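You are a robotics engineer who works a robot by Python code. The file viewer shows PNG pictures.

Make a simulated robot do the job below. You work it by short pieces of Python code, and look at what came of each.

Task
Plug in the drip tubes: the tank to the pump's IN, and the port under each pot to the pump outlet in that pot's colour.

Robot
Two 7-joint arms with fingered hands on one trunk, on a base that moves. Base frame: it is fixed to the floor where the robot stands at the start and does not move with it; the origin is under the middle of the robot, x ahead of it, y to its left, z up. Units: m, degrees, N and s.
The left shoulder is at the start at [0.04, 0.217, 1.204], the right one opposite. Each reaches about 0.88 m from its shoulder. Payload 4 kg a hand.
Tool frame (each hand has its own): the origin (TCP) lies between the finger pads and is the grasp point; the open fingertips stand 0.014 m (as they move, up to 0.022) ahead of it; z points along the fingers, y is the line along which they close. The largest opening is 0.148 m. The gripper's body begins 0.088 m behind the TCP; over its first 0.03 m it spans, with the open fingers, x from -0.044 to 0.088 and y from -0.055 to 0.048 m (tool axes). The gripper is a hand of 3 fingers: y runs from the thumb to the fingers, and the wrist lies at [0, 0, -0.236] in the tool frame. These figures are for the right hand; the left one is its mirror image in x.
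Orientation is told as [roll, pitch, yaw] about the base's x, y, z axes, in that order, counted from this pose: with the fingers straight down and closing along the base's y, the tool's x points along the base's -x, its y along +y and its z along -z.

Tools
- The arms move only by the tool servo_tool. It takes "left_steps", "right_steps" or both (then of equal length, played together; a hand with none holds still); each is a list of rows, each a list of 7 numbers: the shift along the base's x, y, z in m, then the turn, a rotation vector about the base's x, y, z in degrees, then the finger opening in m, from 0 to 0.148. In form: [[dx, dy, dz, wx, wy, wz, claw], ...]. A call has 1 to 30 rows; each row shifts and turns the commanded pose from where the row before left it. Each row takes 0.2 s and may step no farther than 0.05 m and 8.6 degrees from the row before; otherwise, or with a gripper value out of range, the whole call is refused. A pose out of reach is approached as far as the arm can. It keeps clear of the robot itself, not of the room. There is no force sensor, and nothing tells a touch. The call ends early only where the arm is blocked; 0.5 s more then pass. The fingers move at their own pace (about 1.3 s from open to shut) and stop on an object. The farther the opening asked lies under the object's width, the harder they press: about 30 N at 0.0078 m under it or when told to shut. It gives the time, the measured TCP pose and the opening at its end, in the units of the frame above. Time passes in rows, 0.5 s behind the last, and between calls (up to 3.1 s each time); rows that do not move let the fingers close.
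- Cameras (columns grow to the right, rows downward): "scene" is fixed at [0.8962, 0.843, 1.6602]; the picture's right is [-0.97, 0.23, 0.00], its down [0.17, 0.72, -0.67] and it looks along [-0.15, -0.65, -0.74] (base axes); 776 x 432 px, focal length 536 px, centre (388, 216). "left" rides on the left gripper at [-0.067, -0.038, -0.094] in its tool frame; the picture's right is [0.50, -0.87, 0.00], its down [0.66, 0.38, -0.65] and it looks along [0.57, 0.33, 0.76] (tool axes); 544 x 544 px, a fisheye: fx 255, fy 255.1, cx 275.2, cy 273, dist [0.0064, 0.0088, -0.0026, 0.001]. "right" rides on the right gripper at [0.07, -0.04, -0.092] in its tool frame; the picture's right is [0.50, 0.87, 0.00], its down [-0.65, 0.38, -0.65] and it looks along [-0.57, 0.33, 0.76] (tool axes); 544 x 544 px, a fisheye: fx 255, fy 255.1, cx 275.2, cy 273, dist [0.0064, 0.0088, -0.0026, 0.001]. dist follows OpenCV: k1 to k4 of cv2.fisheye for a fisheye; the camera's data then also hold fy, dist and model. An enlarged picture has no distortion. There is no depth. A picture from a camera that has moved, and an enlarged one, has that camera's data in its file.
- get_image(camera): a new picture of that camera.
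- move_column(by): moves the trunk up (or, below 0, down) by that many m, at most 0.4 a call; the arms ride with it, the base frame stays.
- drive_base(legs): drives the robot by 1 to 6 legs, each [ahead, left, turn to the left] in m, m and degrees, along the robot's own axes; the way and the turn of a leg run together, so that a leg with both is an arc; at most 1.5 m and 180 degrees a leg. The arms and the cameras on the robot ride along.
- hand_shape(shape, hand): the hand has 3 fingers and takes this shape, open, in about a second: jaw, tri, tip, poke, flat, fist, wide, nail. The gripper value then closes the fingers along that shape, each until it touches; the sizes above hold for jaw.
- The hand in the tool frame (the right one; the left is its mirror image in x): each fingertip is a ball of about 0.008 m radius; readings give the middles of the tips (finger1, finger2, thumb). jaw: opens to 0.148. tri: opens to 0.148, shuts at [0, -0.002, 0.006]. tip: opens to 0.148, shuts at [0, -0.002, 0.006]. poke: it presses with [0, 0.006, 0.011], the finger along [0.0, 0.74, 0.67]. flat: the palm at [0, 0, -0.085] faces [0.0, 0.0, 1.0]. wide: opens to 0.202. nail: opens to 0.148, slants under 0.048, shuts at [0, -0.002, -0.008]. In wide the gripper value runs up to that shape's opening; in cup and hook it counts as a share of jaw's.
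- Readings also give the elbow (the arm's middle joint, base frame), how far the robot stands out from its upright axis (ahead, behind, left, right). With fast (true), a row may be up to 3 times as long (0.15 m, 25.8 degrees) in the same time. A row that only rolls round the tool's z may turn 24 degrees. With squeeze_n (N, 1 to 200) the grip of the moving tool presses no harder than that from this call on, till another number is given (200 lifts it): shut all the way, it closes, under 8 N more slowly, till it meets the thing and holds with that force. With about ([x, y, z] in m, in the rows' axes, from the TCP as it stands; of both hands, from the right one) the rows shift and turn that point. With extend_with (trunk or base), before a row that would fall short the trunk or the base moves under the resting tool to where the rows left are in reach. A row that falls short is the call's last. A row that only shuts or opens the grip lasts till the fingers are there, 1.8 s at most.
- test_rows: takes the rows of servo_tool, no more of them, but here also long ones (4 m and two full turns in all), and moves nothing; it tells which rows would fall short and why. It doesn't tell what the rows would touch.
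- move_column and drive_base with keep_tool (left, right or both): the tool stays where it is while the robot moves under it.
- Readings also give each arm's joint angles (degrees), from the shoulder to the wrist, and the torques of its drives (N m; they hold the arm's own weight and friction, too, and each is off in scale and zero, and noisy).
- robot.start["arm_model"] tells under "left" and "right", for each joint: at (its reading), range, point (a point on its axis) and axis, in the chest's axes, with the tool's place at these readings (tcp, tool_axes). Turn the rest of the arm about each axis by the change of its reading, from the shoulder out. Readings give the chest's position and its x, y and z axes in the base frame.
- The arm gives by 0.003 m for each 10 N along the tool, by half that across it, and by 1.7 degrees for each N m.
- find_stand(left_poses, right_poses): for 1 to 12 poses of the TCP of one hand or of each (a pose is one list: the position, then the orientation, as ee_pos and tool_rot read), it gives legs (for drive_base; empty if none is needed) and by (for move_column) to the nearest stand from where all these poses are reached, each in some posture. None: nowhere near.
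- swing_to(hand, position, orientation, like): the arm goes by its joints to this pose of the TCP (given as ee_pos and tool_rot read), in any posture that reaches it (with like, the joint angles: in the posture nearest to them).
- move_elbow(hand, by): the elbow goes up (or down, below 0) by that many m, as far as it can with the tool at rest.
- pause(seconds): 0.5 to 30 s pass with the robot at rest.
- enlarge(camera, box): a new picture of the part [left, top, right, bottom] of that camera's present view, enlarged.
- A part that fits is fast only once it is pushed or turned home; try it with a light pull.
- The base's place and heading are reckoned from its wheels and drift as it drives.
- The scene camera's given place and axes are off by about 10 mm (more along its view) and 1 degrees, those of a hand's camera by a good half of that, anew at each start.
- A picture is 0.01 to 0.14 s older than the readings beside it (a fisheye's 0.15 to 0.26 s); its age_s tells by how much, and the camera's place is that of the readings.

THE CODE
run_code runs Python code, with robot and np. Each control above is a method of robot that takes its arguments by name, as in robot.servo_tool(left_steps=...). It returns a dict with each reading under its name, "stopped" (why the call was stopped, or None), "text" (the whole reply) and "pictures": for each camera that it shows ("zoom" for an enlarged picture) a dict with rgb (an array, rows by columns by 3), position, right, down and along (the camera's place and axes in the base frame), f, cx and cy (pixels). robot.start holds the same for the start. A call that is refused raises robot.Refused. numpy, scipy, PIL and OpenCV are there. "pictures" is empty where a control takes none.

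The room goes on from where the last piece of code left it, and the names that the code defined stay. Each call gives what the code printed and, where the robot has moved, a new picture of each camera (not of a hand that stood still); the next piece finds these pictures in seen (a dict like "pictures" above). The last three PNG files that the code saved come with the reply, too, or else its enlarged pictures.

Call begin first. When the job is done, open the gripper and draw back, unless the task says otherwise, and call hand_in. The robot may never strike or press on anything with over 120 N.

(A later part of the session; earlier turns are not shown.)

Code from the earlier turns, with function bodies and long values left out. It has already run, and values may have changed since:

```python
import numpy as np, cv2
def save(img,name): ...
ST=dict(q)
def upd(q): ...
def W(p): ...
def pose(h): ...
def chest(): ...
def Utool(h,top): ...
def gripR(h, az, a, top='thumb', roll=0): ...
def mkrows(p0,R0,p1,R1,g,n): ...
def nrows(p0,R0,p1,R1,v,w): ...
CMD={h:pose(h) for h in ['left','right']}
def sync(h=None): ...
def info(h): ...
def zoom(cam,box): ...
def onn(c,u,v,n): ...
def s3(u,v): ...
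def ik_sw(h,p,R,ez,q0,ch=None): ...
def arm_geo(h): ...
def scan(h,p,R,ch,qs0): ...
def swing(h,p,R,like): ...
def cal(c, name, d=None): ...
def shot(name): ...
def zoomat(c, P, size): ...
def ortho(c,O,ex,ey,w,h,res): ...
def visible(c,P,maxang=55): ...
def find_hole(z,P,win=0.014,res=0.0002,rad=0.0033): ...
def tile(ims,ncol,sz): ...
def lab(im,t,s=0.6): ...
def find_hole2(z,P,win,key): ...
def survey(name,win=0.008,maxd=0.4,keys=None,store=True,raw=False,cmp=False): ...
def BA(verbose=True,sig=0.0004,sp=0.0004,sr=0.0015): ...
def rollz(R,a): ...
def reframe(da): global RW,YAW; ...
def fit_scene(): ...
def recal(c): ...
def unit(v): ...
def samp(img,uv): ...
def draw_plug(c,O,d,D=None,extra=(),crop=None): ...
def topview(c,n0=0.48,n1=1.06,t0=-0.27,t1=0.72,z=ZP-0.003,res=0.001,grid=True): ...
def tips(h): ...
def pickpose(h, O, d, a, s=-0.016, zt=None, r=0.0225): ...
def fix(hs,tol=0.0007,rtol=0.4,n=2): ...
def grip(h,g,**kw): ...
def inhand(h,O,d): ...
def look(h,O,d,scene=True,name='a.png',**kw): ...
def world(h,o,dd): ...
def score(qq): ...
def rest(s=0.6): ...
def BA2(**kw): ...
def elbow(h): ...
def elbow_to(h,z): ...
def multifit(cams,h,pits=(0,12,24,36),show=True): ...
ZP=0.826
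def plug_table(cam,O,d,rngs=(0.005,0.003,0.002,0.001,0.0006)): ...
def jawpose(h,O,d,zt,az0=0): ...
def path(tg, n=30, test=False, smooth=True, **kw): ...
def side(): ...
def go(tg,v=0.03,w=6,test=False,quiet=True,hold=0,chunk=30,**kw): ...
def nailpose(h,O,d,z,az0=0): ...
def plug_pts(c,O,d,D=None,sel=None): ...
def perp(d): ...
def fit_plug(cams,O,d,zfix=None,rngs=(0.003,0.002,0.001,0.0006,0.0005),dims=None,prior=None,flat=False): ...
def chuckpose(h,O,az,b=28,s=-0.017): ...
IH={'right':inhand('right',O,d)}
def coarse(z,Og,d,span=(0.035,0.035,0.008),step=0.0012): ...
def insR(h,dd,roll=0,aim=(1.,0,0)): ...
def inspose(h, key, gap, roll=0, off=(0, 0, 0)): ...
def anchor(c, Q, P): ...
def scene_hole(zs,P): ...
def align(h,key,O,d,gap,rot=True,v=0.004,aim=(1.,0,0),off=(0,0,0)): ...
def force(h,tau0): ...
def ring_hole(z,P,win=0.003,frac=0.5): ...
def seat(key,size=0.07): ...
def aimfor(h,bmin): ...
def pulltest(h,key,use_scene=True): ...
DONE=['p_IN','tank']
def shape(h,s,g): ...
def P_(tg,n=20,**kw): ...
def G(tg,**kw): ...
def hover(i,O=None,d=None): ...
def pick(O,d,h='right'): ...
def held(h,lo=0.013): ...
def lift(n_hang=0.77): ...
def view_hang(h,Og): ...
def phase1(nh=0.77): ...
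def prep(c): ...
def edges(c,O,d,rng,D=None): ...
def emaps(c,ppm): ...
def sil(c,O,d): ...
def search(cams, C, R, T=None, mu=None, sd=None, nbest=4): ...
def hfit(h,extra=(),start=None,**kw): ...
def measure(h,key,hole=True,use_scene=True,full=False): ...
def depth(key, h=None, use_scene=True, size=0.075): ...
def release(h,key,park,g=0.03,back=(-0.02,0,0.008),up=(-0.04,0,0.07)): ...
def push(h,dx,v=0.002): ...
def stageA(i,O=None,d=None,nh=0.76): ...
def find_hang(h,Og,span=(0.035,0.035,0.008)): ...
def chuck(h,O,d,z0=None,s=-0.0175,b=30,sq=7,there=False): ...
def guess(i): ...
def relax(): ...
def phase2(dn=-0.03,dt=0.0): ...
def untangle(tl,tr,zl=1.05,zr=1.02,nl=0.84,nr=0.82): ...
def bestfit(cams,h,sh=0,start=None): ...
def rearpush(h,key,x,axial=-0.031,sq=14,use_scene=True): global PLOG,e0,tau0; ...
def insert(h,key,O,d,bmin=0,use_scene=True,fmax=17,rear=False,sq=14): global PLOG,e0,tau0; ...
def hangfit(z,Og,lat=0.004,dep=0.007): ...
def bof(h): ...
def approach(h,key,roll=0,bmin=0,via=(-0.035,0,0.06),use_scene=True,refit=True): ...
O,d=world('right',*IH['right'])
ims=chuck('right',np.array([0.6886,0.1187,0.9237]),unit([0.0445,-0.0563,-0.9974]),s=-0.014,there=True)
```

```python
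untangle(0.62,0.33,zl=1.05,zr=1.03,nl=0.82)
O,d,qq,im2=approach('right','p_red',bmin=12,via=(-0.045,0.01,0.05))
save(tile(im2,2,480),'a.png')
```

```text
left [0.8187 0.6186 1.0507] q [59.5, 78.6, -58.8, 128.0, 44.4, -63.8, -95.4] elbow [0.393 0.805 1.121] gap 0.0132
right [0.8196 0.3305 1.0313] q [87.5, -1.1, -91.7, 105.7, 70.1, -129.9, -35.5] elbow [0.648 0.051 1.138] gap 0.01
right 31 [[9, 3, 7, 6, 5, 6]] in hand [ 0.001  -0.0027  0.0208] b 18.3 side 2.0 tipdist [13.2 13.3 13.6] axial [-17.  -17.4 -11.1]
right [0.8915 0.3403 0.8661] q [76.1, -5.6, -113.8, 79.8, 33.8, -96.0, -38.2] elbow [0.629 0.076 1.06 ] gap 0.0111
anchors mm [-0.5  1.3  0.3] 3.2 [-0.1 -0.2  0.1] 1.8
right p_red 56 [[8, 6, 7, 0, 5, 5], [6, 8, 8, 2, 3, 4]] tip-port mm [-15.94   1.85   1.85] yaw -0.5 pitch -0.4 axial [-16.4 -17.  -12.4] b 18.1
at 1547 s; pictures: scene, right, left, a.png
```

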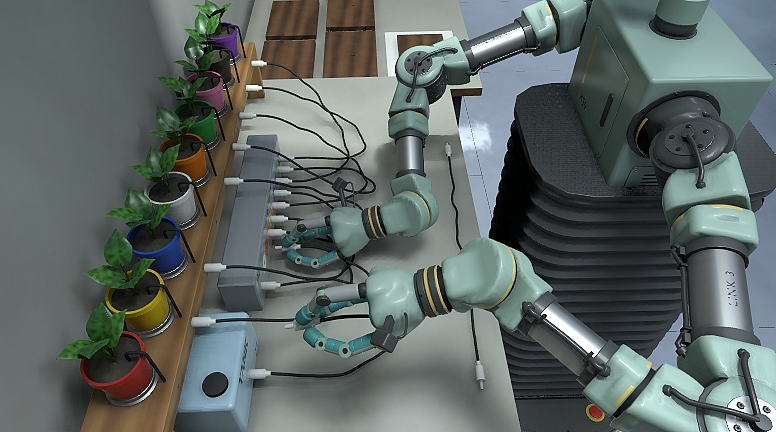

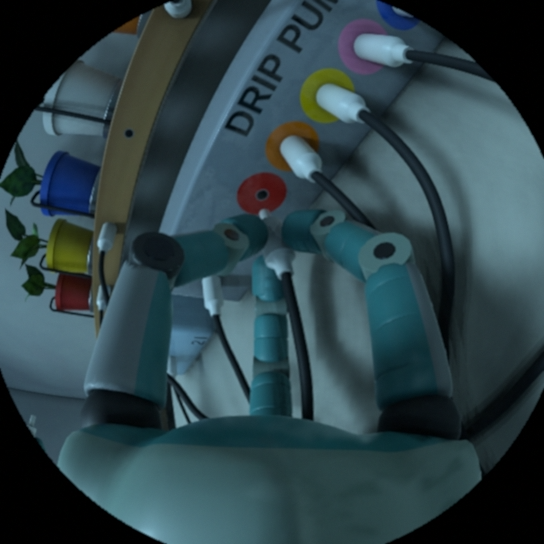

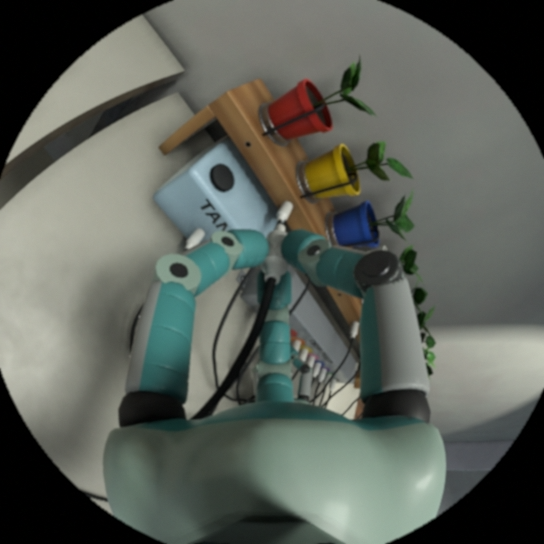

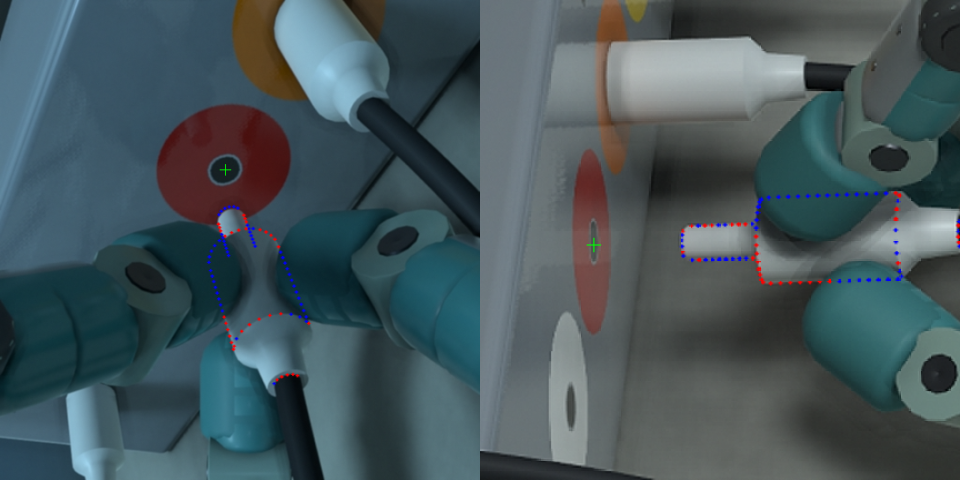

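```python
ok,ims=insert('right','p_red',O,d,bmin=12,rear=True); print(ok); save(tile(ims,3,380),'a.png')
```

```text
anchors mm [-0.4  1.3  0.5] 3.1 [-0.1  0.5 -0.4] 1.8
right p_red 60 [[5, 5, 7, 4, 6, 7], [6, 12, 9, 2, 6, 7]] tip-port mm [-6.73  0.34 -0.71] yaw 0.6 pitch -0.5 axial [-17.3 -17.6 -13.3] b 17.5
['+4:-2.4/0.6N', '+4:-2.7/2.5N', '+3:-2.9/2.5N', '+3:-4.8/7.9N']
p_red stand-off mm 5.8 score 16.9
gap 0.0065
p_red stand-off mm 5.5 score 18.0
['+3:-3.4/10.4N', '+3:-6.4/11.8N', '+2:-4.9/10.8N', '+2:-6.3/13.3N', '+2:-8.2/16.1N']
p_red stand-off mm -0.5 score 17.5
p_red stand-off mm -0.5 score 17.7
['-1:0.5/-3.0N', '+8:-5.3/12.4N', '-4:-1.5/4.7N']
True
at 1572 s; pictures: scene, right, a.png
```

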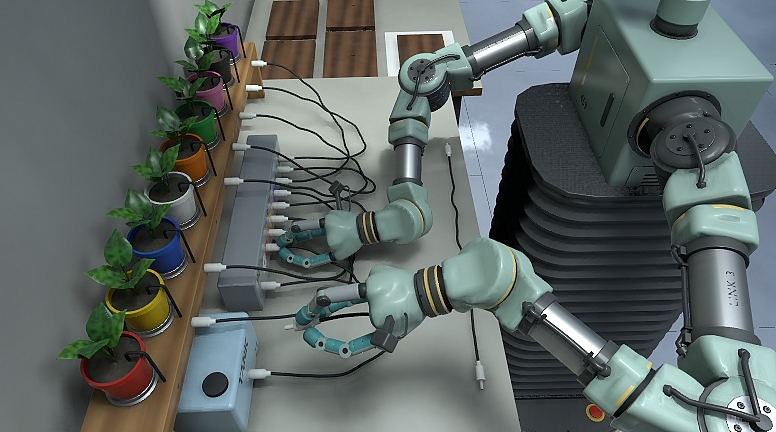

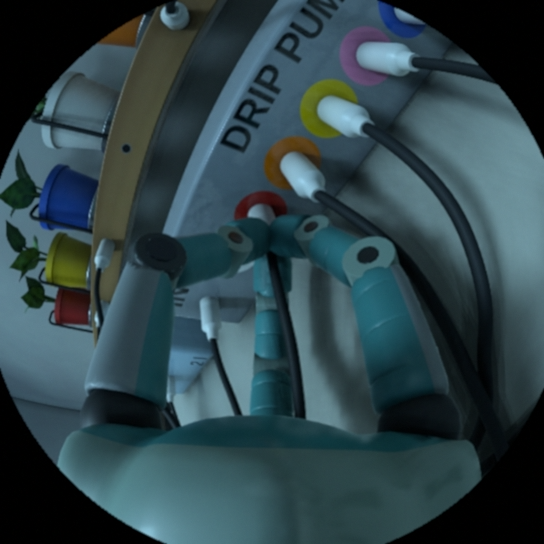

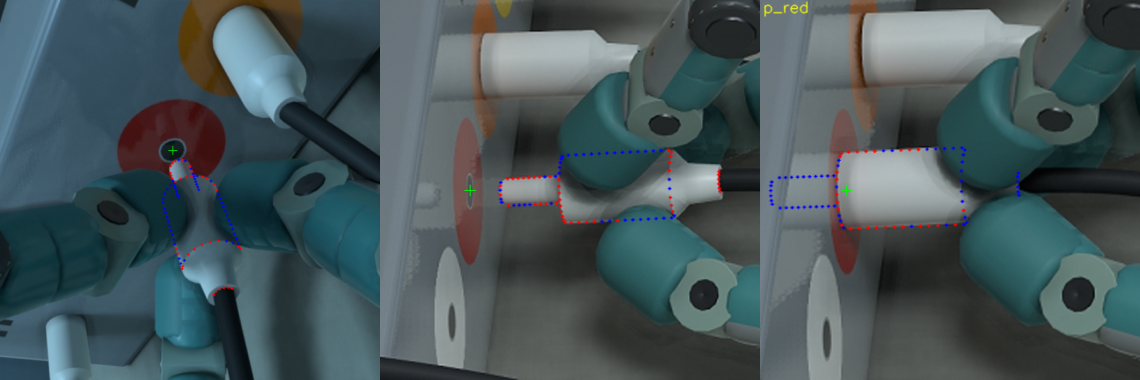

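```python
h='right'; key='p_red'; park=[0.78,0.05,1.13]
G({h:(None,None,0.028)},hold=1); p,R=CMD[h]
P_({h:[(p+[-0.012,0.002,0.004],R),(p+[-0.03,0.01,0.08],R),(p+[-0.06,0.0,0.18],gripR(h,0,62)),(park,gripR(h,0,55))]},n=28); DONE.append(key)
ims=[depth(k)[1] for k in ('p_red','p_orange')]
O,d,qq,im2=approach('left','s_red',bmin=12,via=(-0.04,0,0.03))
save(tile(ims+im2,4,340),'a.png')
```

```text
p_red stand-off mm -0.3 score 26.6
p_orange stand-off mm 0.2 score 28.0
left 23 [[2, 4, 8, 5, 5, 4]] in hand [-0.0013 -0.0041  0.0224] b 6.9 side -0.8 tipdist [12.5 15.3 11.8] axial [-17.4 -17.7 -16.3]
left [0.9576 0.6546 0.9576] q [48.8, 60.0, -57.6, 90.6, 6.0, -31.2, -95.5] elbow [0.463 0.756 1.04 ] gap 0.0119
anchors mm [-0.6 -1.2  0.1] 2.8 [-1.4  1.  -1. ] 2.6
left s_red 53 [[1, 0, 3, 2, 0, 0], [7, 16, 14, 5, 5, 4]] tip-port mm [-14.52  -0.43  -2.21] yaw -0.1 pitch -6.3 axial [-19.  -19.2 -18.3] b 5.6
at 1588 s; pictures: scene, right, left, a.png
```

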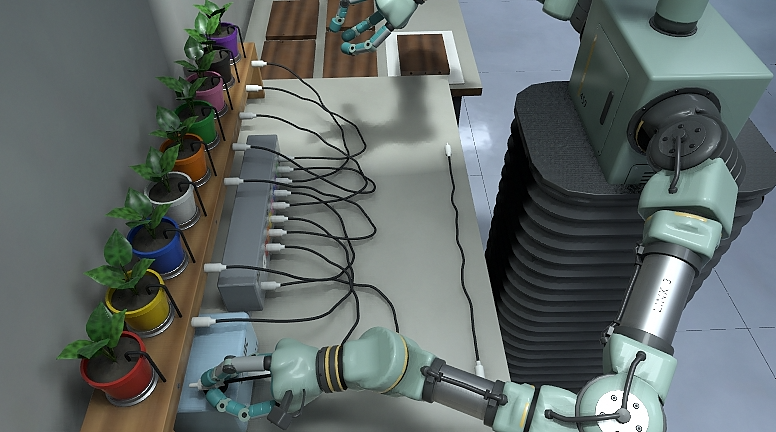

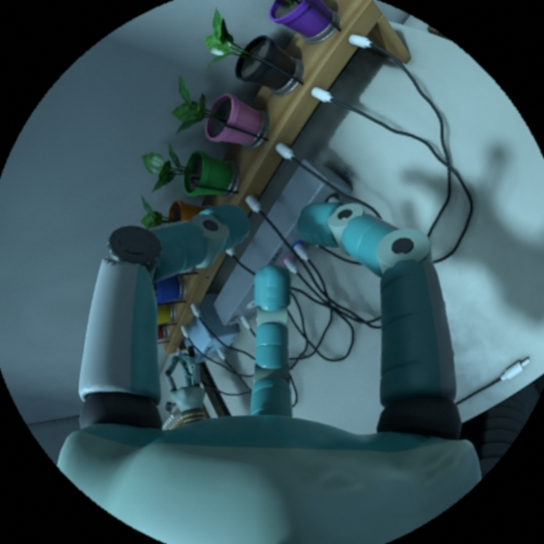

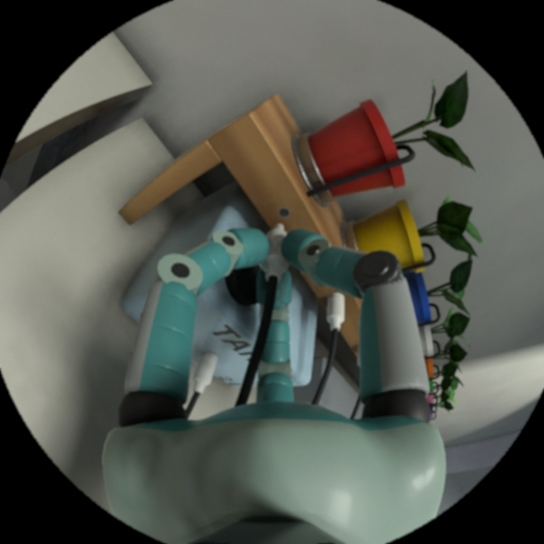

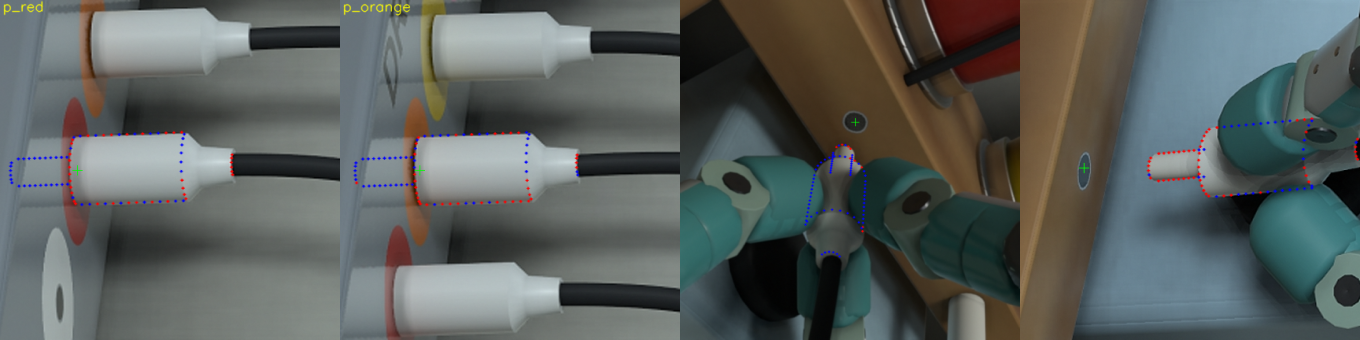

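```python
O,d,qq,im2=measure('left','s_red')
save(tile(im2,2,680),'a.png')
```

```text
anchors mm [-0.6 -1.2  0.1] 3.0 [-1.4  1.  -1. ] 2.6
left s_red 54 [[1, 0, 4, 2, 0, 0], [8, 14, 14, 5, 4, 4]] tip-port mm [-14.5   -0.43  -2.24] yaw -0.1 pitch -6.2 axial [-19.  -19.3 -18.3] b 5.7
at 1588 s; pictures: a.png
```

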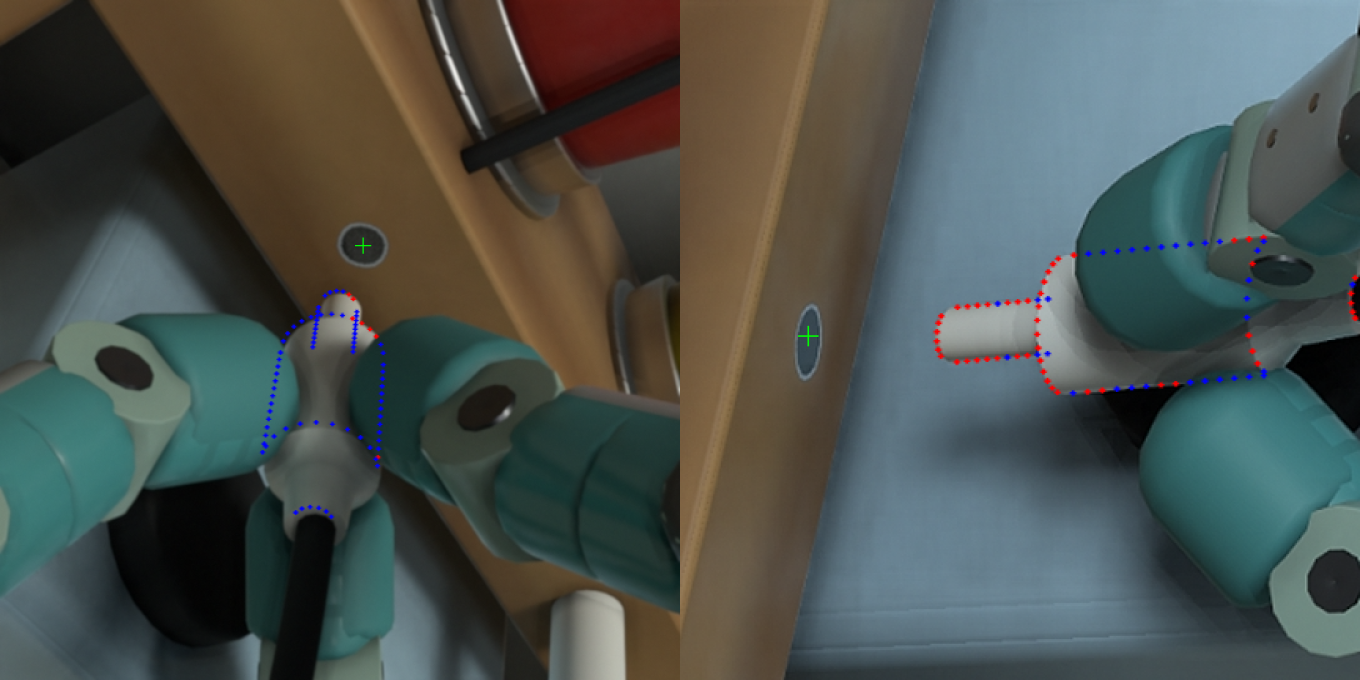

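```python
ok,ims=insert('left','s_red',O,d,bmin=10); print(ok); save(tile(ims,3,420),'a.png')
```

```text
anchors mm [-0.3 -0.1 -0.6] 3.1 [-1.4  1.  -1. ] 2.0
left s_red 51 [[0, 0, 4, 1, 3, 3], [9, 16, 14, 4, 5, 4]] tip-port mm [-6.02 -0.54 -0.2 ] yaw 0.2 pitch -4.2 axial [-18.4 -18.7 -17.6] b 5.9
['+4:1.1/1.2N', '+4:0.5/4.6N', '+5:-1.9/8.5N', '+3:-3.3/13.1N', '+3:-4.6/16.6N', '+3:-3.2/14.9N', '+2:-4.8/16.6N', '+2:-6.4/23.1N']
s_red stand-off mm -0.6 score 22.6
s_red stand-off mm -0.4 score 21.8
['-7:-0.0/2.6N', '-2:1.2/-2.6N', '+8:-6.0/19.4N', '-4:-2.3/8.3N']
True
at 1602 s; pictures: scene, left, a.png
```

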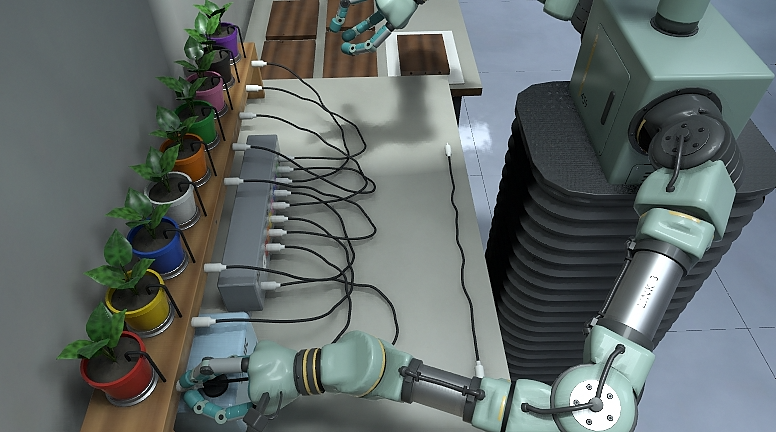

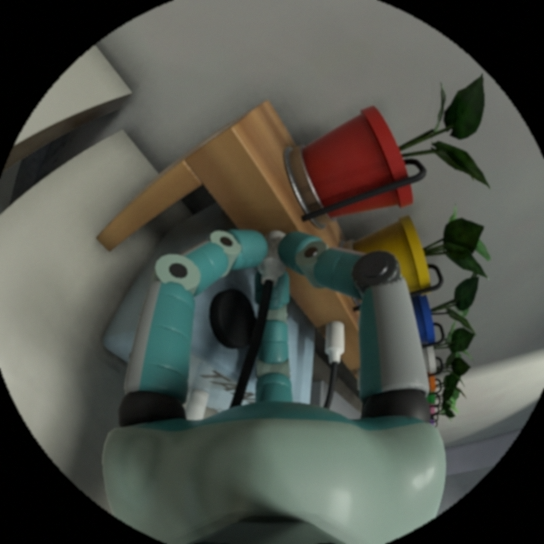

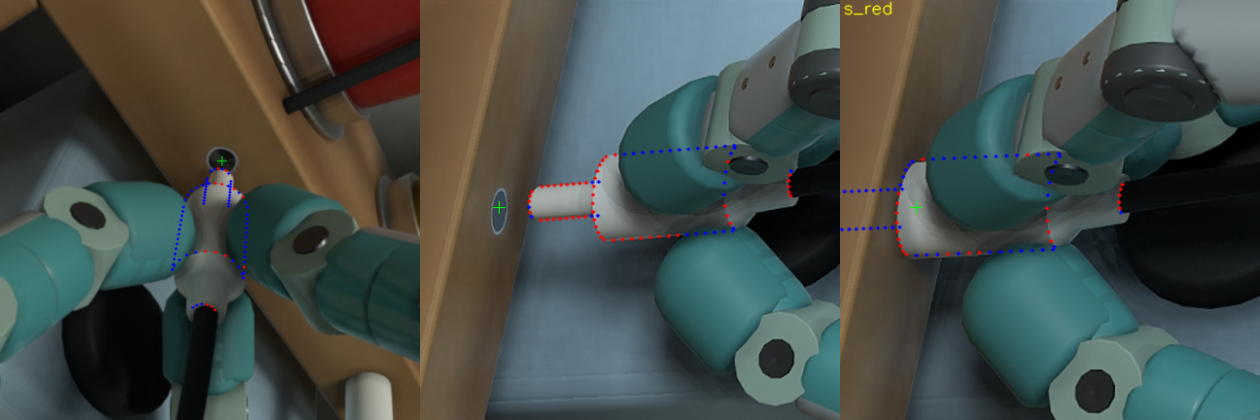

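```python
release('left','s_red',[0.76,0.60,1.12],g=0.027,back=(-0.02,0,0.012),up=(-0.04,0,0.08))
ims=[depth(k)[1] for k in ('s_red','p_red','tank','s_yellow')]
relax()
save(tile(ims,4,340),'a.png'); save(topview(shot('scene')),'b.png')
```

```text
s_red stand-off mm -0.4 score 30.2
p_red stand-off mm -0.3 score 26.6
tank stand-off mm -0.4 score 19.0
s_yellow stand-off mm -0.2 score 30.7
right [0.7796 0.0473 1.1299] q [75.6, 35.9, -45.7, 133.7, 106.3, -150.2, -53.2] elbow [ 0.583 -0.18   1.106] gap 0.0282
left [0.7597 0.5985 1.12  ] q [86.2, 78.9, -63.2, 133.5, 86.1, -89.8, -96.9] elbow [0.399 0.804 1.169] gap 0.0272
at 1609 s; pictures: scene, left, a.png, b.png
```

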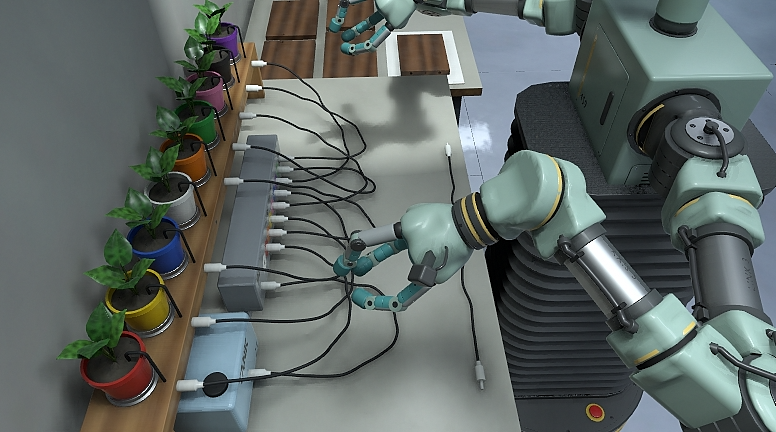

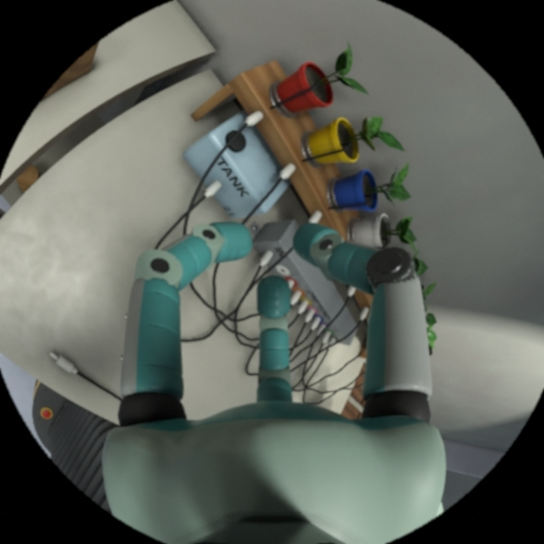

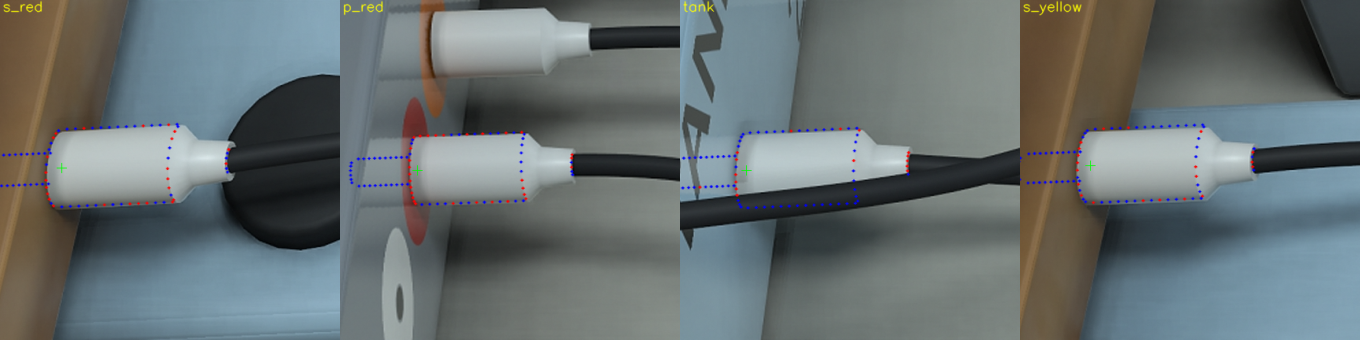

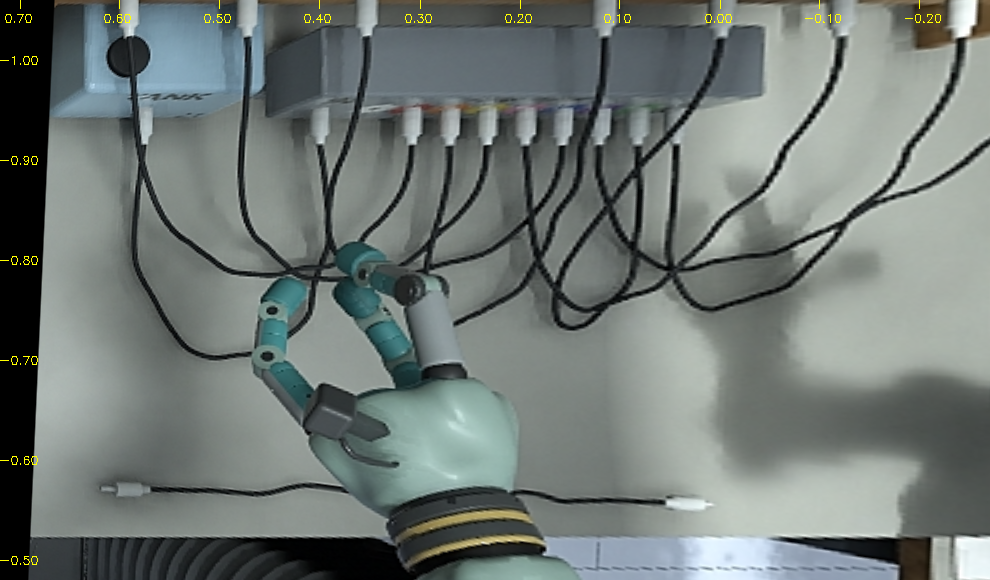

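```python
ims=stageA(10,guess(10),nh=0.72); ims+=phase1(0.72); save(tile(ims,5,280),'a.png')
```

```text
right at [0.5518 0.0406 0.945 ] err mm [ 4.7 -0.4 25. ] deg [-0.3  0.2 -0.2] gap 0.0735 stopped: None
!! ['right hand out of reach, approached as far as the arm can: row 4 (row 4: joint 4 at its end (1 is at the shoulder); short by 0.026 m and 0.0 degrees)', "right joints allow a turn about the tool's z of: [240.0, -150.0]"]
Traceback (most recent call last):
  File "code112", line 1, in <module>
    ims=stageA(10,guess(10),nh=0.72); ims+=phase1(0.72); save(tile(ims,5,280),'a.png')
  File "code67", line 3, in stageA
    O,d,qq,im=hover(i,O,d); ims=[im]
              ~~~~~^^^^^^^
  File "code58", line 20, in hover
    shape(h,'nail',0.036); G({h:(p+[-0.005,0,0],R,0.036)}); rest(0.5); info(h)
                           ~^^^^^^^^^^^^^^^^^^^^^^^^^^^^^^
  File "code58", line 14, in G
    if not go(tg,**kw): raise RuntimeError('move failed')
                        ^^^^^^^^^^^^^^^^^^^^^^^^^^^^^^^^^
RuntimeError: move failed
at 1617 s; pictures: scene, right, left
```

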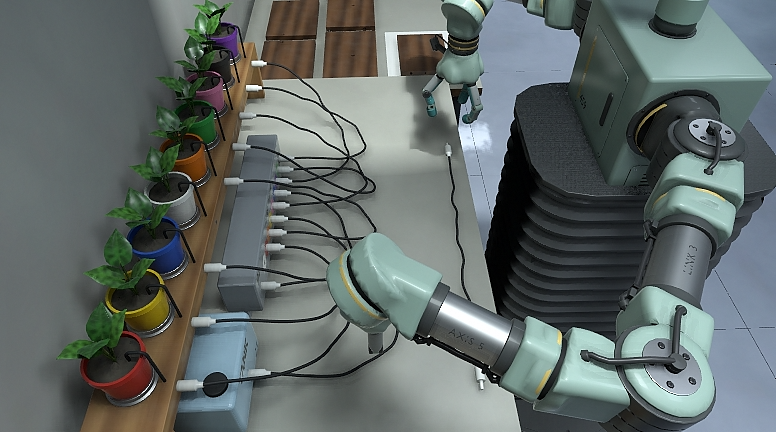

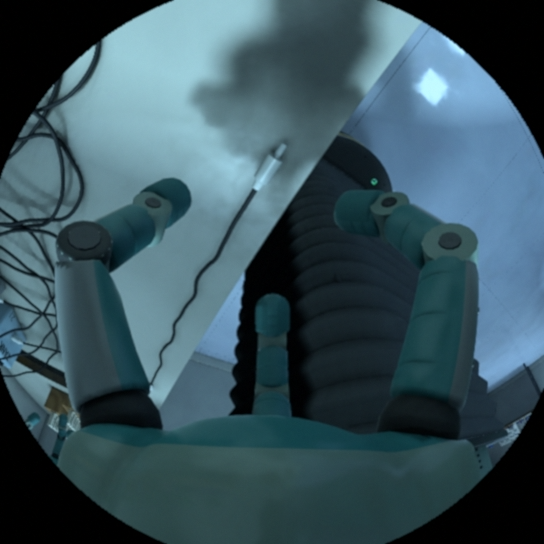

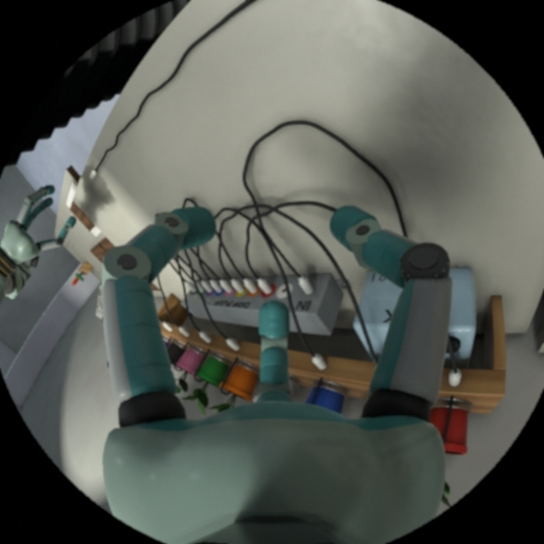

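```python
info('right'); info('left'); print(pose('right'))
print({k:v for k,v in ST.items() if 'chest' in k or 'trunk' in k})
print([ (j['range']) for j in robot.start['arm_model']['right']['joints']] if 'joints' in robot.start['arm_model']['right'] else robot.start['arm_model']['right'].keys())
```

```text
right [0.5518 0.0406 0.945 ] q [81.6, 47.4, -73.1, 144.4, 140.1, -126.3, -39.8] elbow [ 0.542 -0.235  1.126] gap 0.0735
left [0.7406 0.5586 1.0003] q [91.2, 65.3, -81.8, 91.9, 147.4, -103.1, -28.9] elbow [0.476 0.774 1.164] gap 0.0694
(array([0.5518, 0.0406, 0.945 ]), array([[-0.0034, -1.    , -0.0035],
       [-1.    ,  0.0034, -0.0052],
       [ 0.0052,  0.0035, -1.    ]]))
{'trunk travel left (down, up)': [-0.33, 0.176], 'chest position': [0.2907, 0.1946, 1.1577], 'chest axes': [[0.9802, -0.1979, -0.0038], [0.1979, 0.9802, -0.0008], [0.0039, 0.0001, 1.0]]}
dict_keys(['at', 'range', 'point', 'axis', 'slides', 'tcp', 'tool_axes'])
at 1617 s; pictures: none, as the robot has not moved
```

```python
q=upd(robot.move_column(by=0.11)); print(q['stopped']); sync(); info('right'); info('left')
h='right'; d=np.array([0,-1.,0]); O=guess(10); O[2]=ZP
p,R=nailpose(h,O,d,0.92)
G({h:(p+[-0.002,0,0],R,0.036),'left':([0.74,0.56,1.03],gripR('left',90,-28),0.07)},v=0.02); rest(0.6); info(h); info('left')
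O,d,qq,z=plug_table(h,O,d); print(O,d,qq)
save(draw_plug(z,O,d),'a.png')
```

```text
None
right [0.5512 0.0407 1.056 ] q [80.6, 47.3, -72.3, 144.5, 140.2, -127.2, -39.1] elbow [ 0.543 -0.229  1.233] gap 0.0364
left [0.7406 0.5575 1.1109] q [91.1, 65.3, -82.0, 92.1, 147.1, -102.7, -29.1] elbow [0.479 0.771 1.278] gap 0.0694
right [0.5509 0.0412 0.9194] q [51.1, 47.1, -71.1, 140.1, 110.1, -127.7, -49.8] elbow [ 0.493 -0.231  1.109] gap 0.0364
left [0.739  0.5614 1.0305] q [79.6, 65.9, -81.0, 92.4, 138.2, -91.9, -38.4] elbow [0.474 0.771 1.244] gap 0.0694
[0.5583 0.0263 0.826 ] [-0.0259 -0.9997 -0.0013] [{'body': 24, 'pin': 19, 'shoulder': 10, 'tip': 1, 'end': 0, 'rear': 3}]
at 1622 s; pictures: scene, right, left, a.png
```

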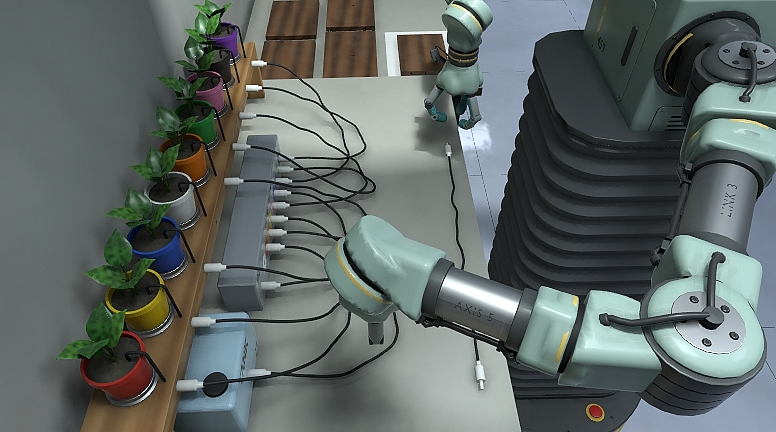

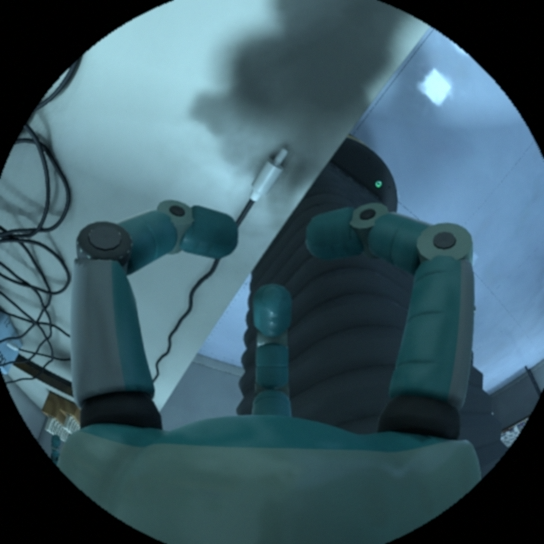

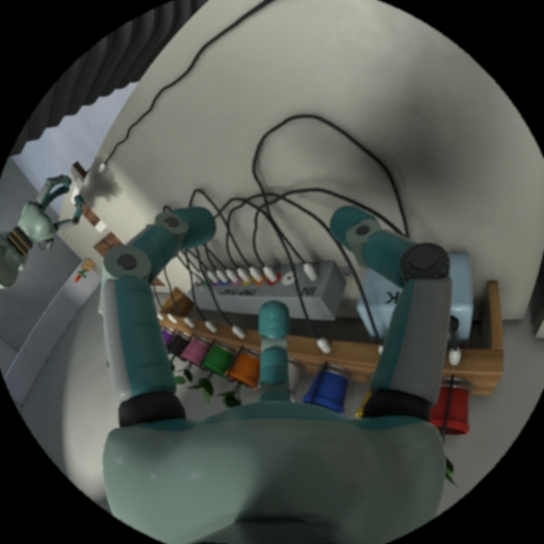

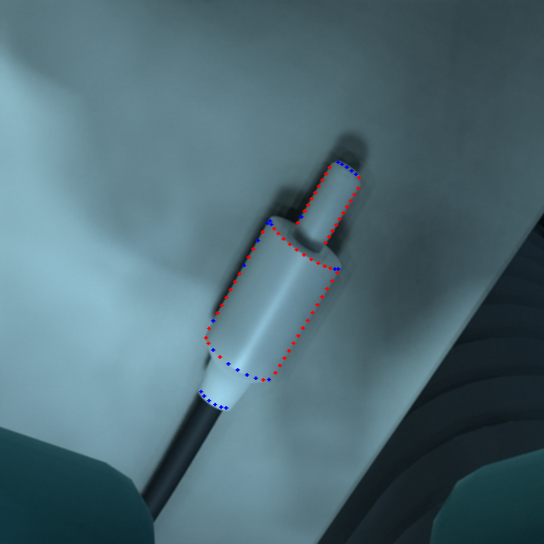

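```python
ok,im=pick(O,d); print(ok); save(im,'a.png')
h='right'; p=CMD[h][0].copy()
print(path({h:[([p[0]+0.03,p[1]-0.01,0.93],CMD[h][1]),([0.70,-0.12,1.10],gripR(h,0,25))]},n=22,test=True)[:600])
```

```text
err [ 0.2 -0.9  0. ] [0.8285 0.829  0.8285]
gap 0.0176 0.0176 [[0.0148, 0.0078, -0.0085], [-0.0116, 0.0079, -0.0089], [0.0, -0.0178, -0.0085]]
True
every row is in reach
right fingertips at the last pose, as now bent (base frame): [[0.655, -0.253, 1.104], [0.66, -0.227, 1.105], [0.681, -0.244, 1.114]]
at 1631 s; pictures: scene, right, a.png
```

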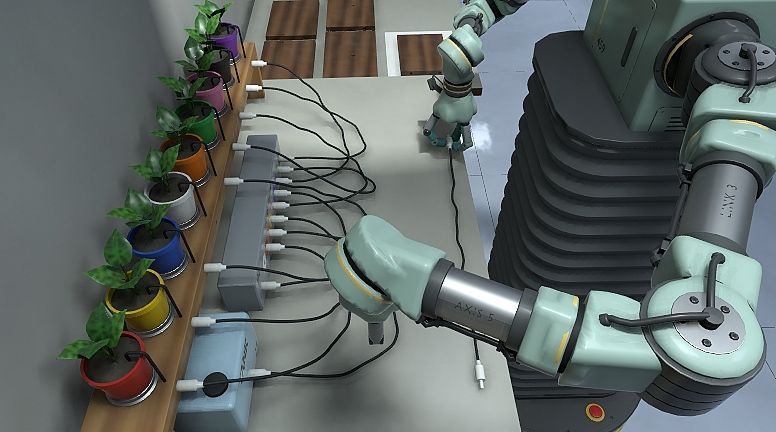

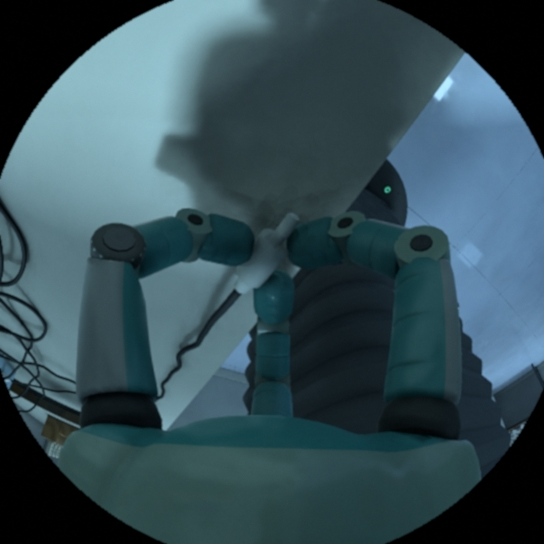

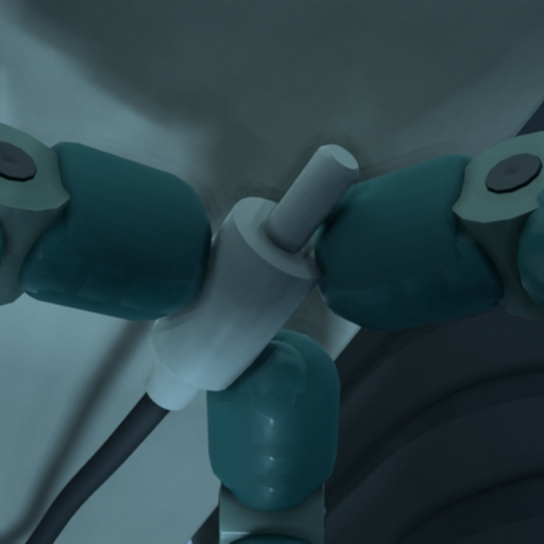

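```python
P_({h:[([p[0]+0.03,p[1]-0.01,0.93],CMD[h][1]),([0.70,-0.12,1.10],gripR(h,0,25))]},n=22); held(h)
q=upd(robot.move_column(by=-0.11,keep_tool='both')); print(q['stopped']); sync(); held(h); info('right'); info('left')
print(ST['chest position'])
P_({h:[([0.70,-0.12,1.28],gripR(h,10,55)),([0.72,-0.10,1.44],gripR(h,20,78))]},n=28); held(h); info(h)
G({'left':([0.74,0.56,1.0],gripR('left',90,-28),0.07)})
ims=phase1(0.72); save(tile(ims,3,380),'a.png')
```

```text
None
right [ 0.7018 -0.1203  1.0993] q [83.7, 65.0, -48.2, 120.2, 136.7, -135.8, -79.7] elbow [ 0.451 -0.302  1.158] gap 0.018
left [0.7385 0.5607 1.0313] q [95.4, 64.7, -82.2, 90.2, 151.7, -108.2, -25.5] elbow [0.483 0.771 1.18 ] gap 0.0694
[0.2906, 0.191, 1.1589]
right [ 0.7194 -0.1005  1.439 ] q [97.8, 48.4, -12.2, 105.2, 119.5, -127.8, -112.9] elbow [ 0.519 -0.251  1.22 ] gap 0.018
hang [0.6952 0.3426 0.916 ] 9.0 -> [0.6919 0.3455 0.9234] [ 0.033  -0.0603 -0.9976] [20, 11, 11, 6, 1, 9]
pre [0.693  0.3551 0.9196] [ 0.0161  0.0002 -0.9999] [22, 2, 9, 4, 0, 7] shift mm [ 1.1  9.6 -3.8]
pre [0.6947 0.3577 0.9192] [ 0.0157  0.0084 -0.9998] [19, 7, 12, 4, 0, 9] shift mm [ 1.6  2.6 -0.4]
gap 0.0115
left 29 [[10, 3, 7, 3, 1, 7]] in hand [-0.001  -0.0056  0.0197] b 19.3 side 2.0 tipdist [12.3 15.9 12.1] axial [-17.6 -16.8 -10.6]
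at 1666 s; pictures: scene, right, left, a.png
```

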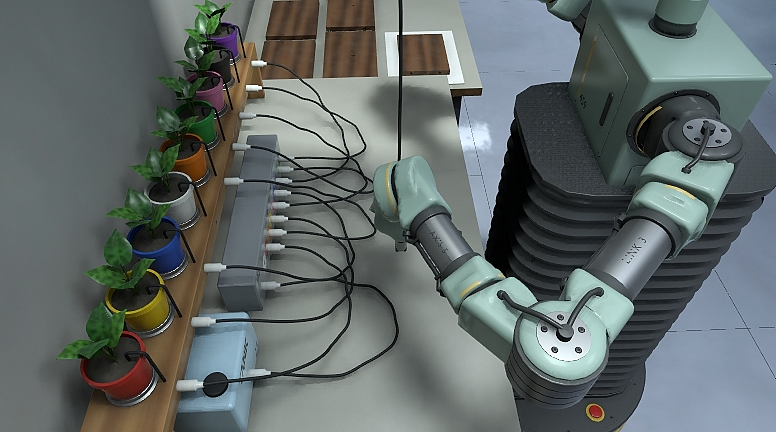

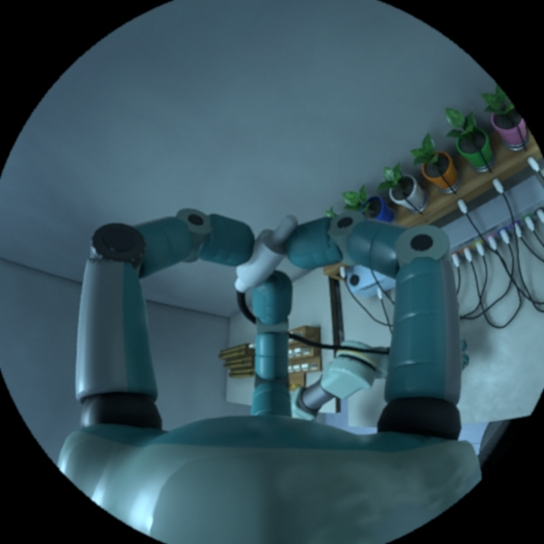

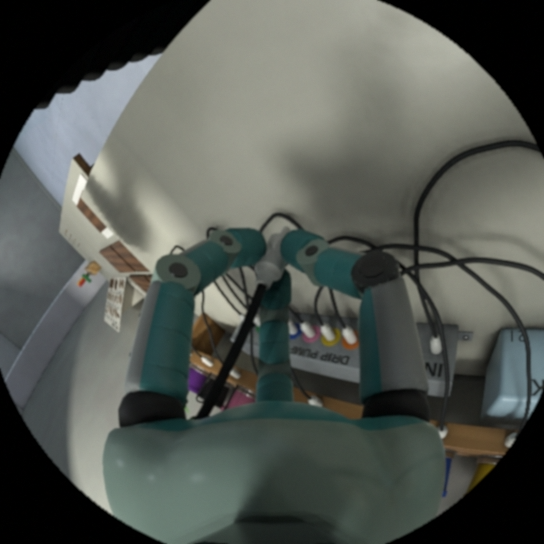

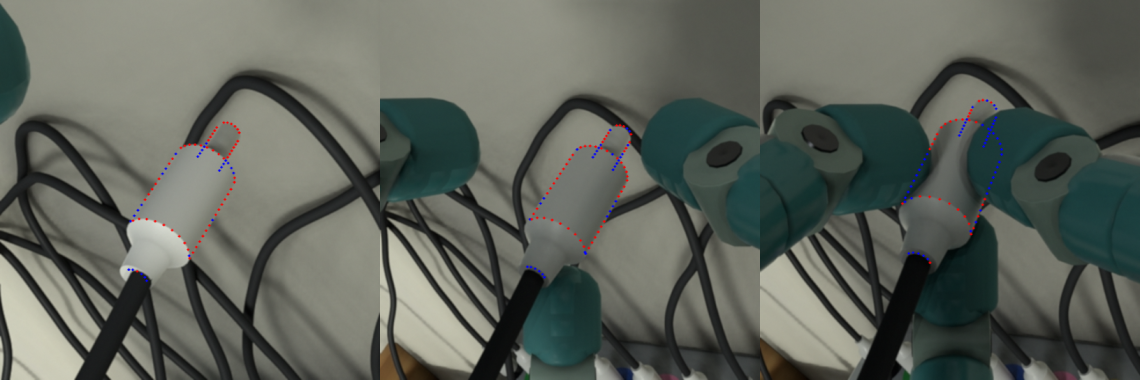

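```python
ims=phase2(-0.07,-0.07); save(tile(ims,3,380),'a.png'); print(ST['chest position'])
```

```text
single 61 joint 61 27 [-0.2 -0.2  0.2]
hang [0.681  0.1274 0.922 ] 9.0 -> [0.6803 0.1224 0.9286] [ 0.0497 -0.0437 -0.9978] [27, 8, 13, 5, 1, 7]
  single 54 joint 54 25 [-0. -0.  0.]
pre [0.6796 0.1212 0.929 ] [ 0.0618 -0.0673 -0.9958] [16, 10, 11, 4, 5, 8] shift mm [-0.8 -1.2  0.4]
gap 0.011
right 21 [[6, 3, 6, 6, 6, 4]] in hand [-0.0008 -0.0038  0.0219] b 21.6 side -3.3 tipdist [12.5 14.2 12.5] axial [-20.5 -18.3 -12.4]
[0.29, 0.1916, 1.1604]
at 1697 s; pictures: scene, right, left, a.png
```

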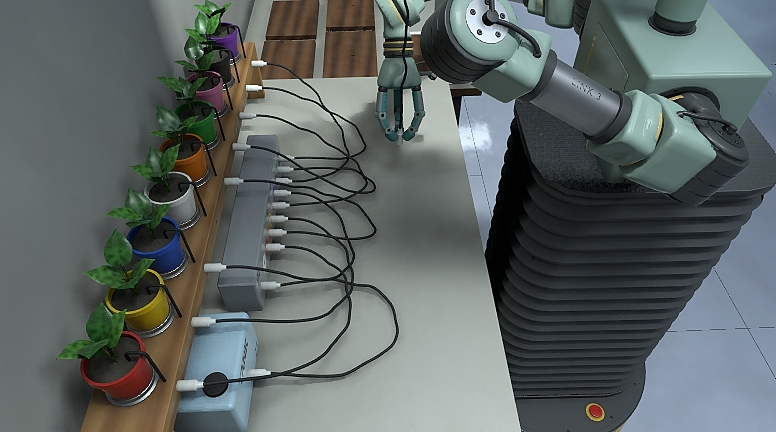

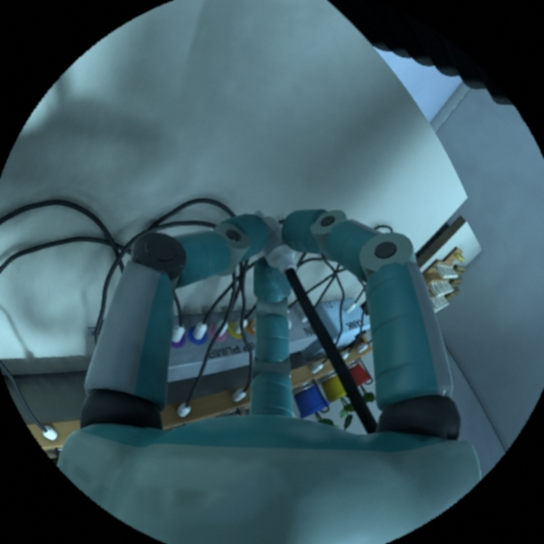

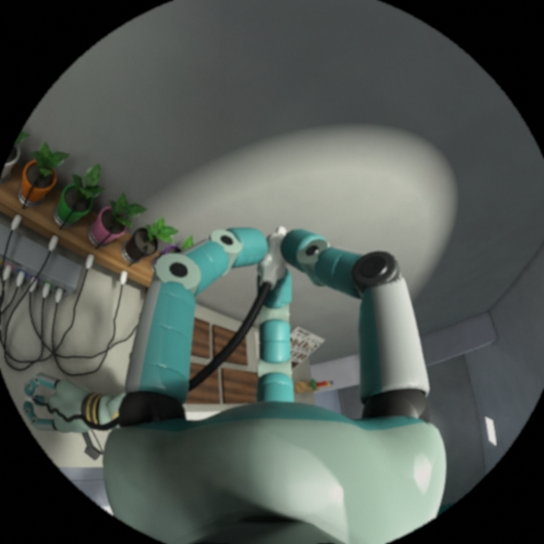

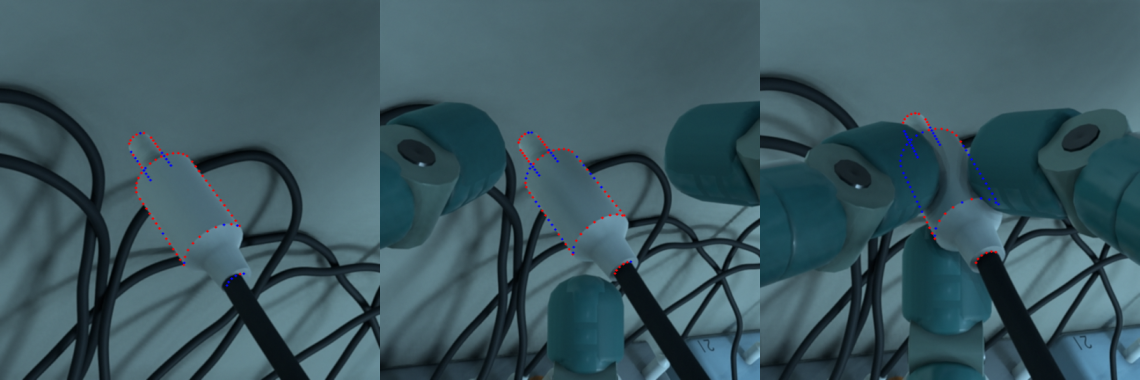

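```python
untangle(0.65,0.36,zl=1.04,zr=1.03,nl=0.81)
O,d,qq,im2=approach('right','p_white',bmin=12,via=(-0.04,0.0,0.05))
save(tile(im2,2,560),'a.png')
```

```text
left [0.8084 0.6484 1.0416] q [52.5, 83.7, -53.3, 126.5, 43.3, -55.5, -99.2] elbow [0.361 0.818 1.128] gap 0.0113
right [0.82   0.3605 1.032 ] q [82.9, -5.7, -86.1, 100.5, 67.1, -133.2, -39.8] elbow [0.642 0.08  1.108] gap 0.0119
right 26 [[7, 4, 6, 6, 4, 5]] in hand [-0.0014 -0.0015  0.0224] b 19.2 side -0.8 tipdist [12.8 10.8 14.2] axial [-20.4 -18.  -13.5]
right [0.8895 0.3727 0.8669] q [73.4, -10.9, -107.9, 72.9, 35.5, -98.2, -43.6] elbow [0.619 0.114 1.039] gap 0.0101
anchors mm [-0.9  0.6 -1.1] 3.1 [-0.2 -0.3  0.2] 7.4
right p_white 51 [[4, 2, 1, 0, 3, 1], [8, 14, 12, 3, 4, 4]] tip-port mm [-15.1   -1.02   0.8 ] yaw 1.0 pitch -2.2 axial [-20.2 -19.2 -16.1] b 17.2
at 1719 s; pictures: scene, right, left, a.png
```

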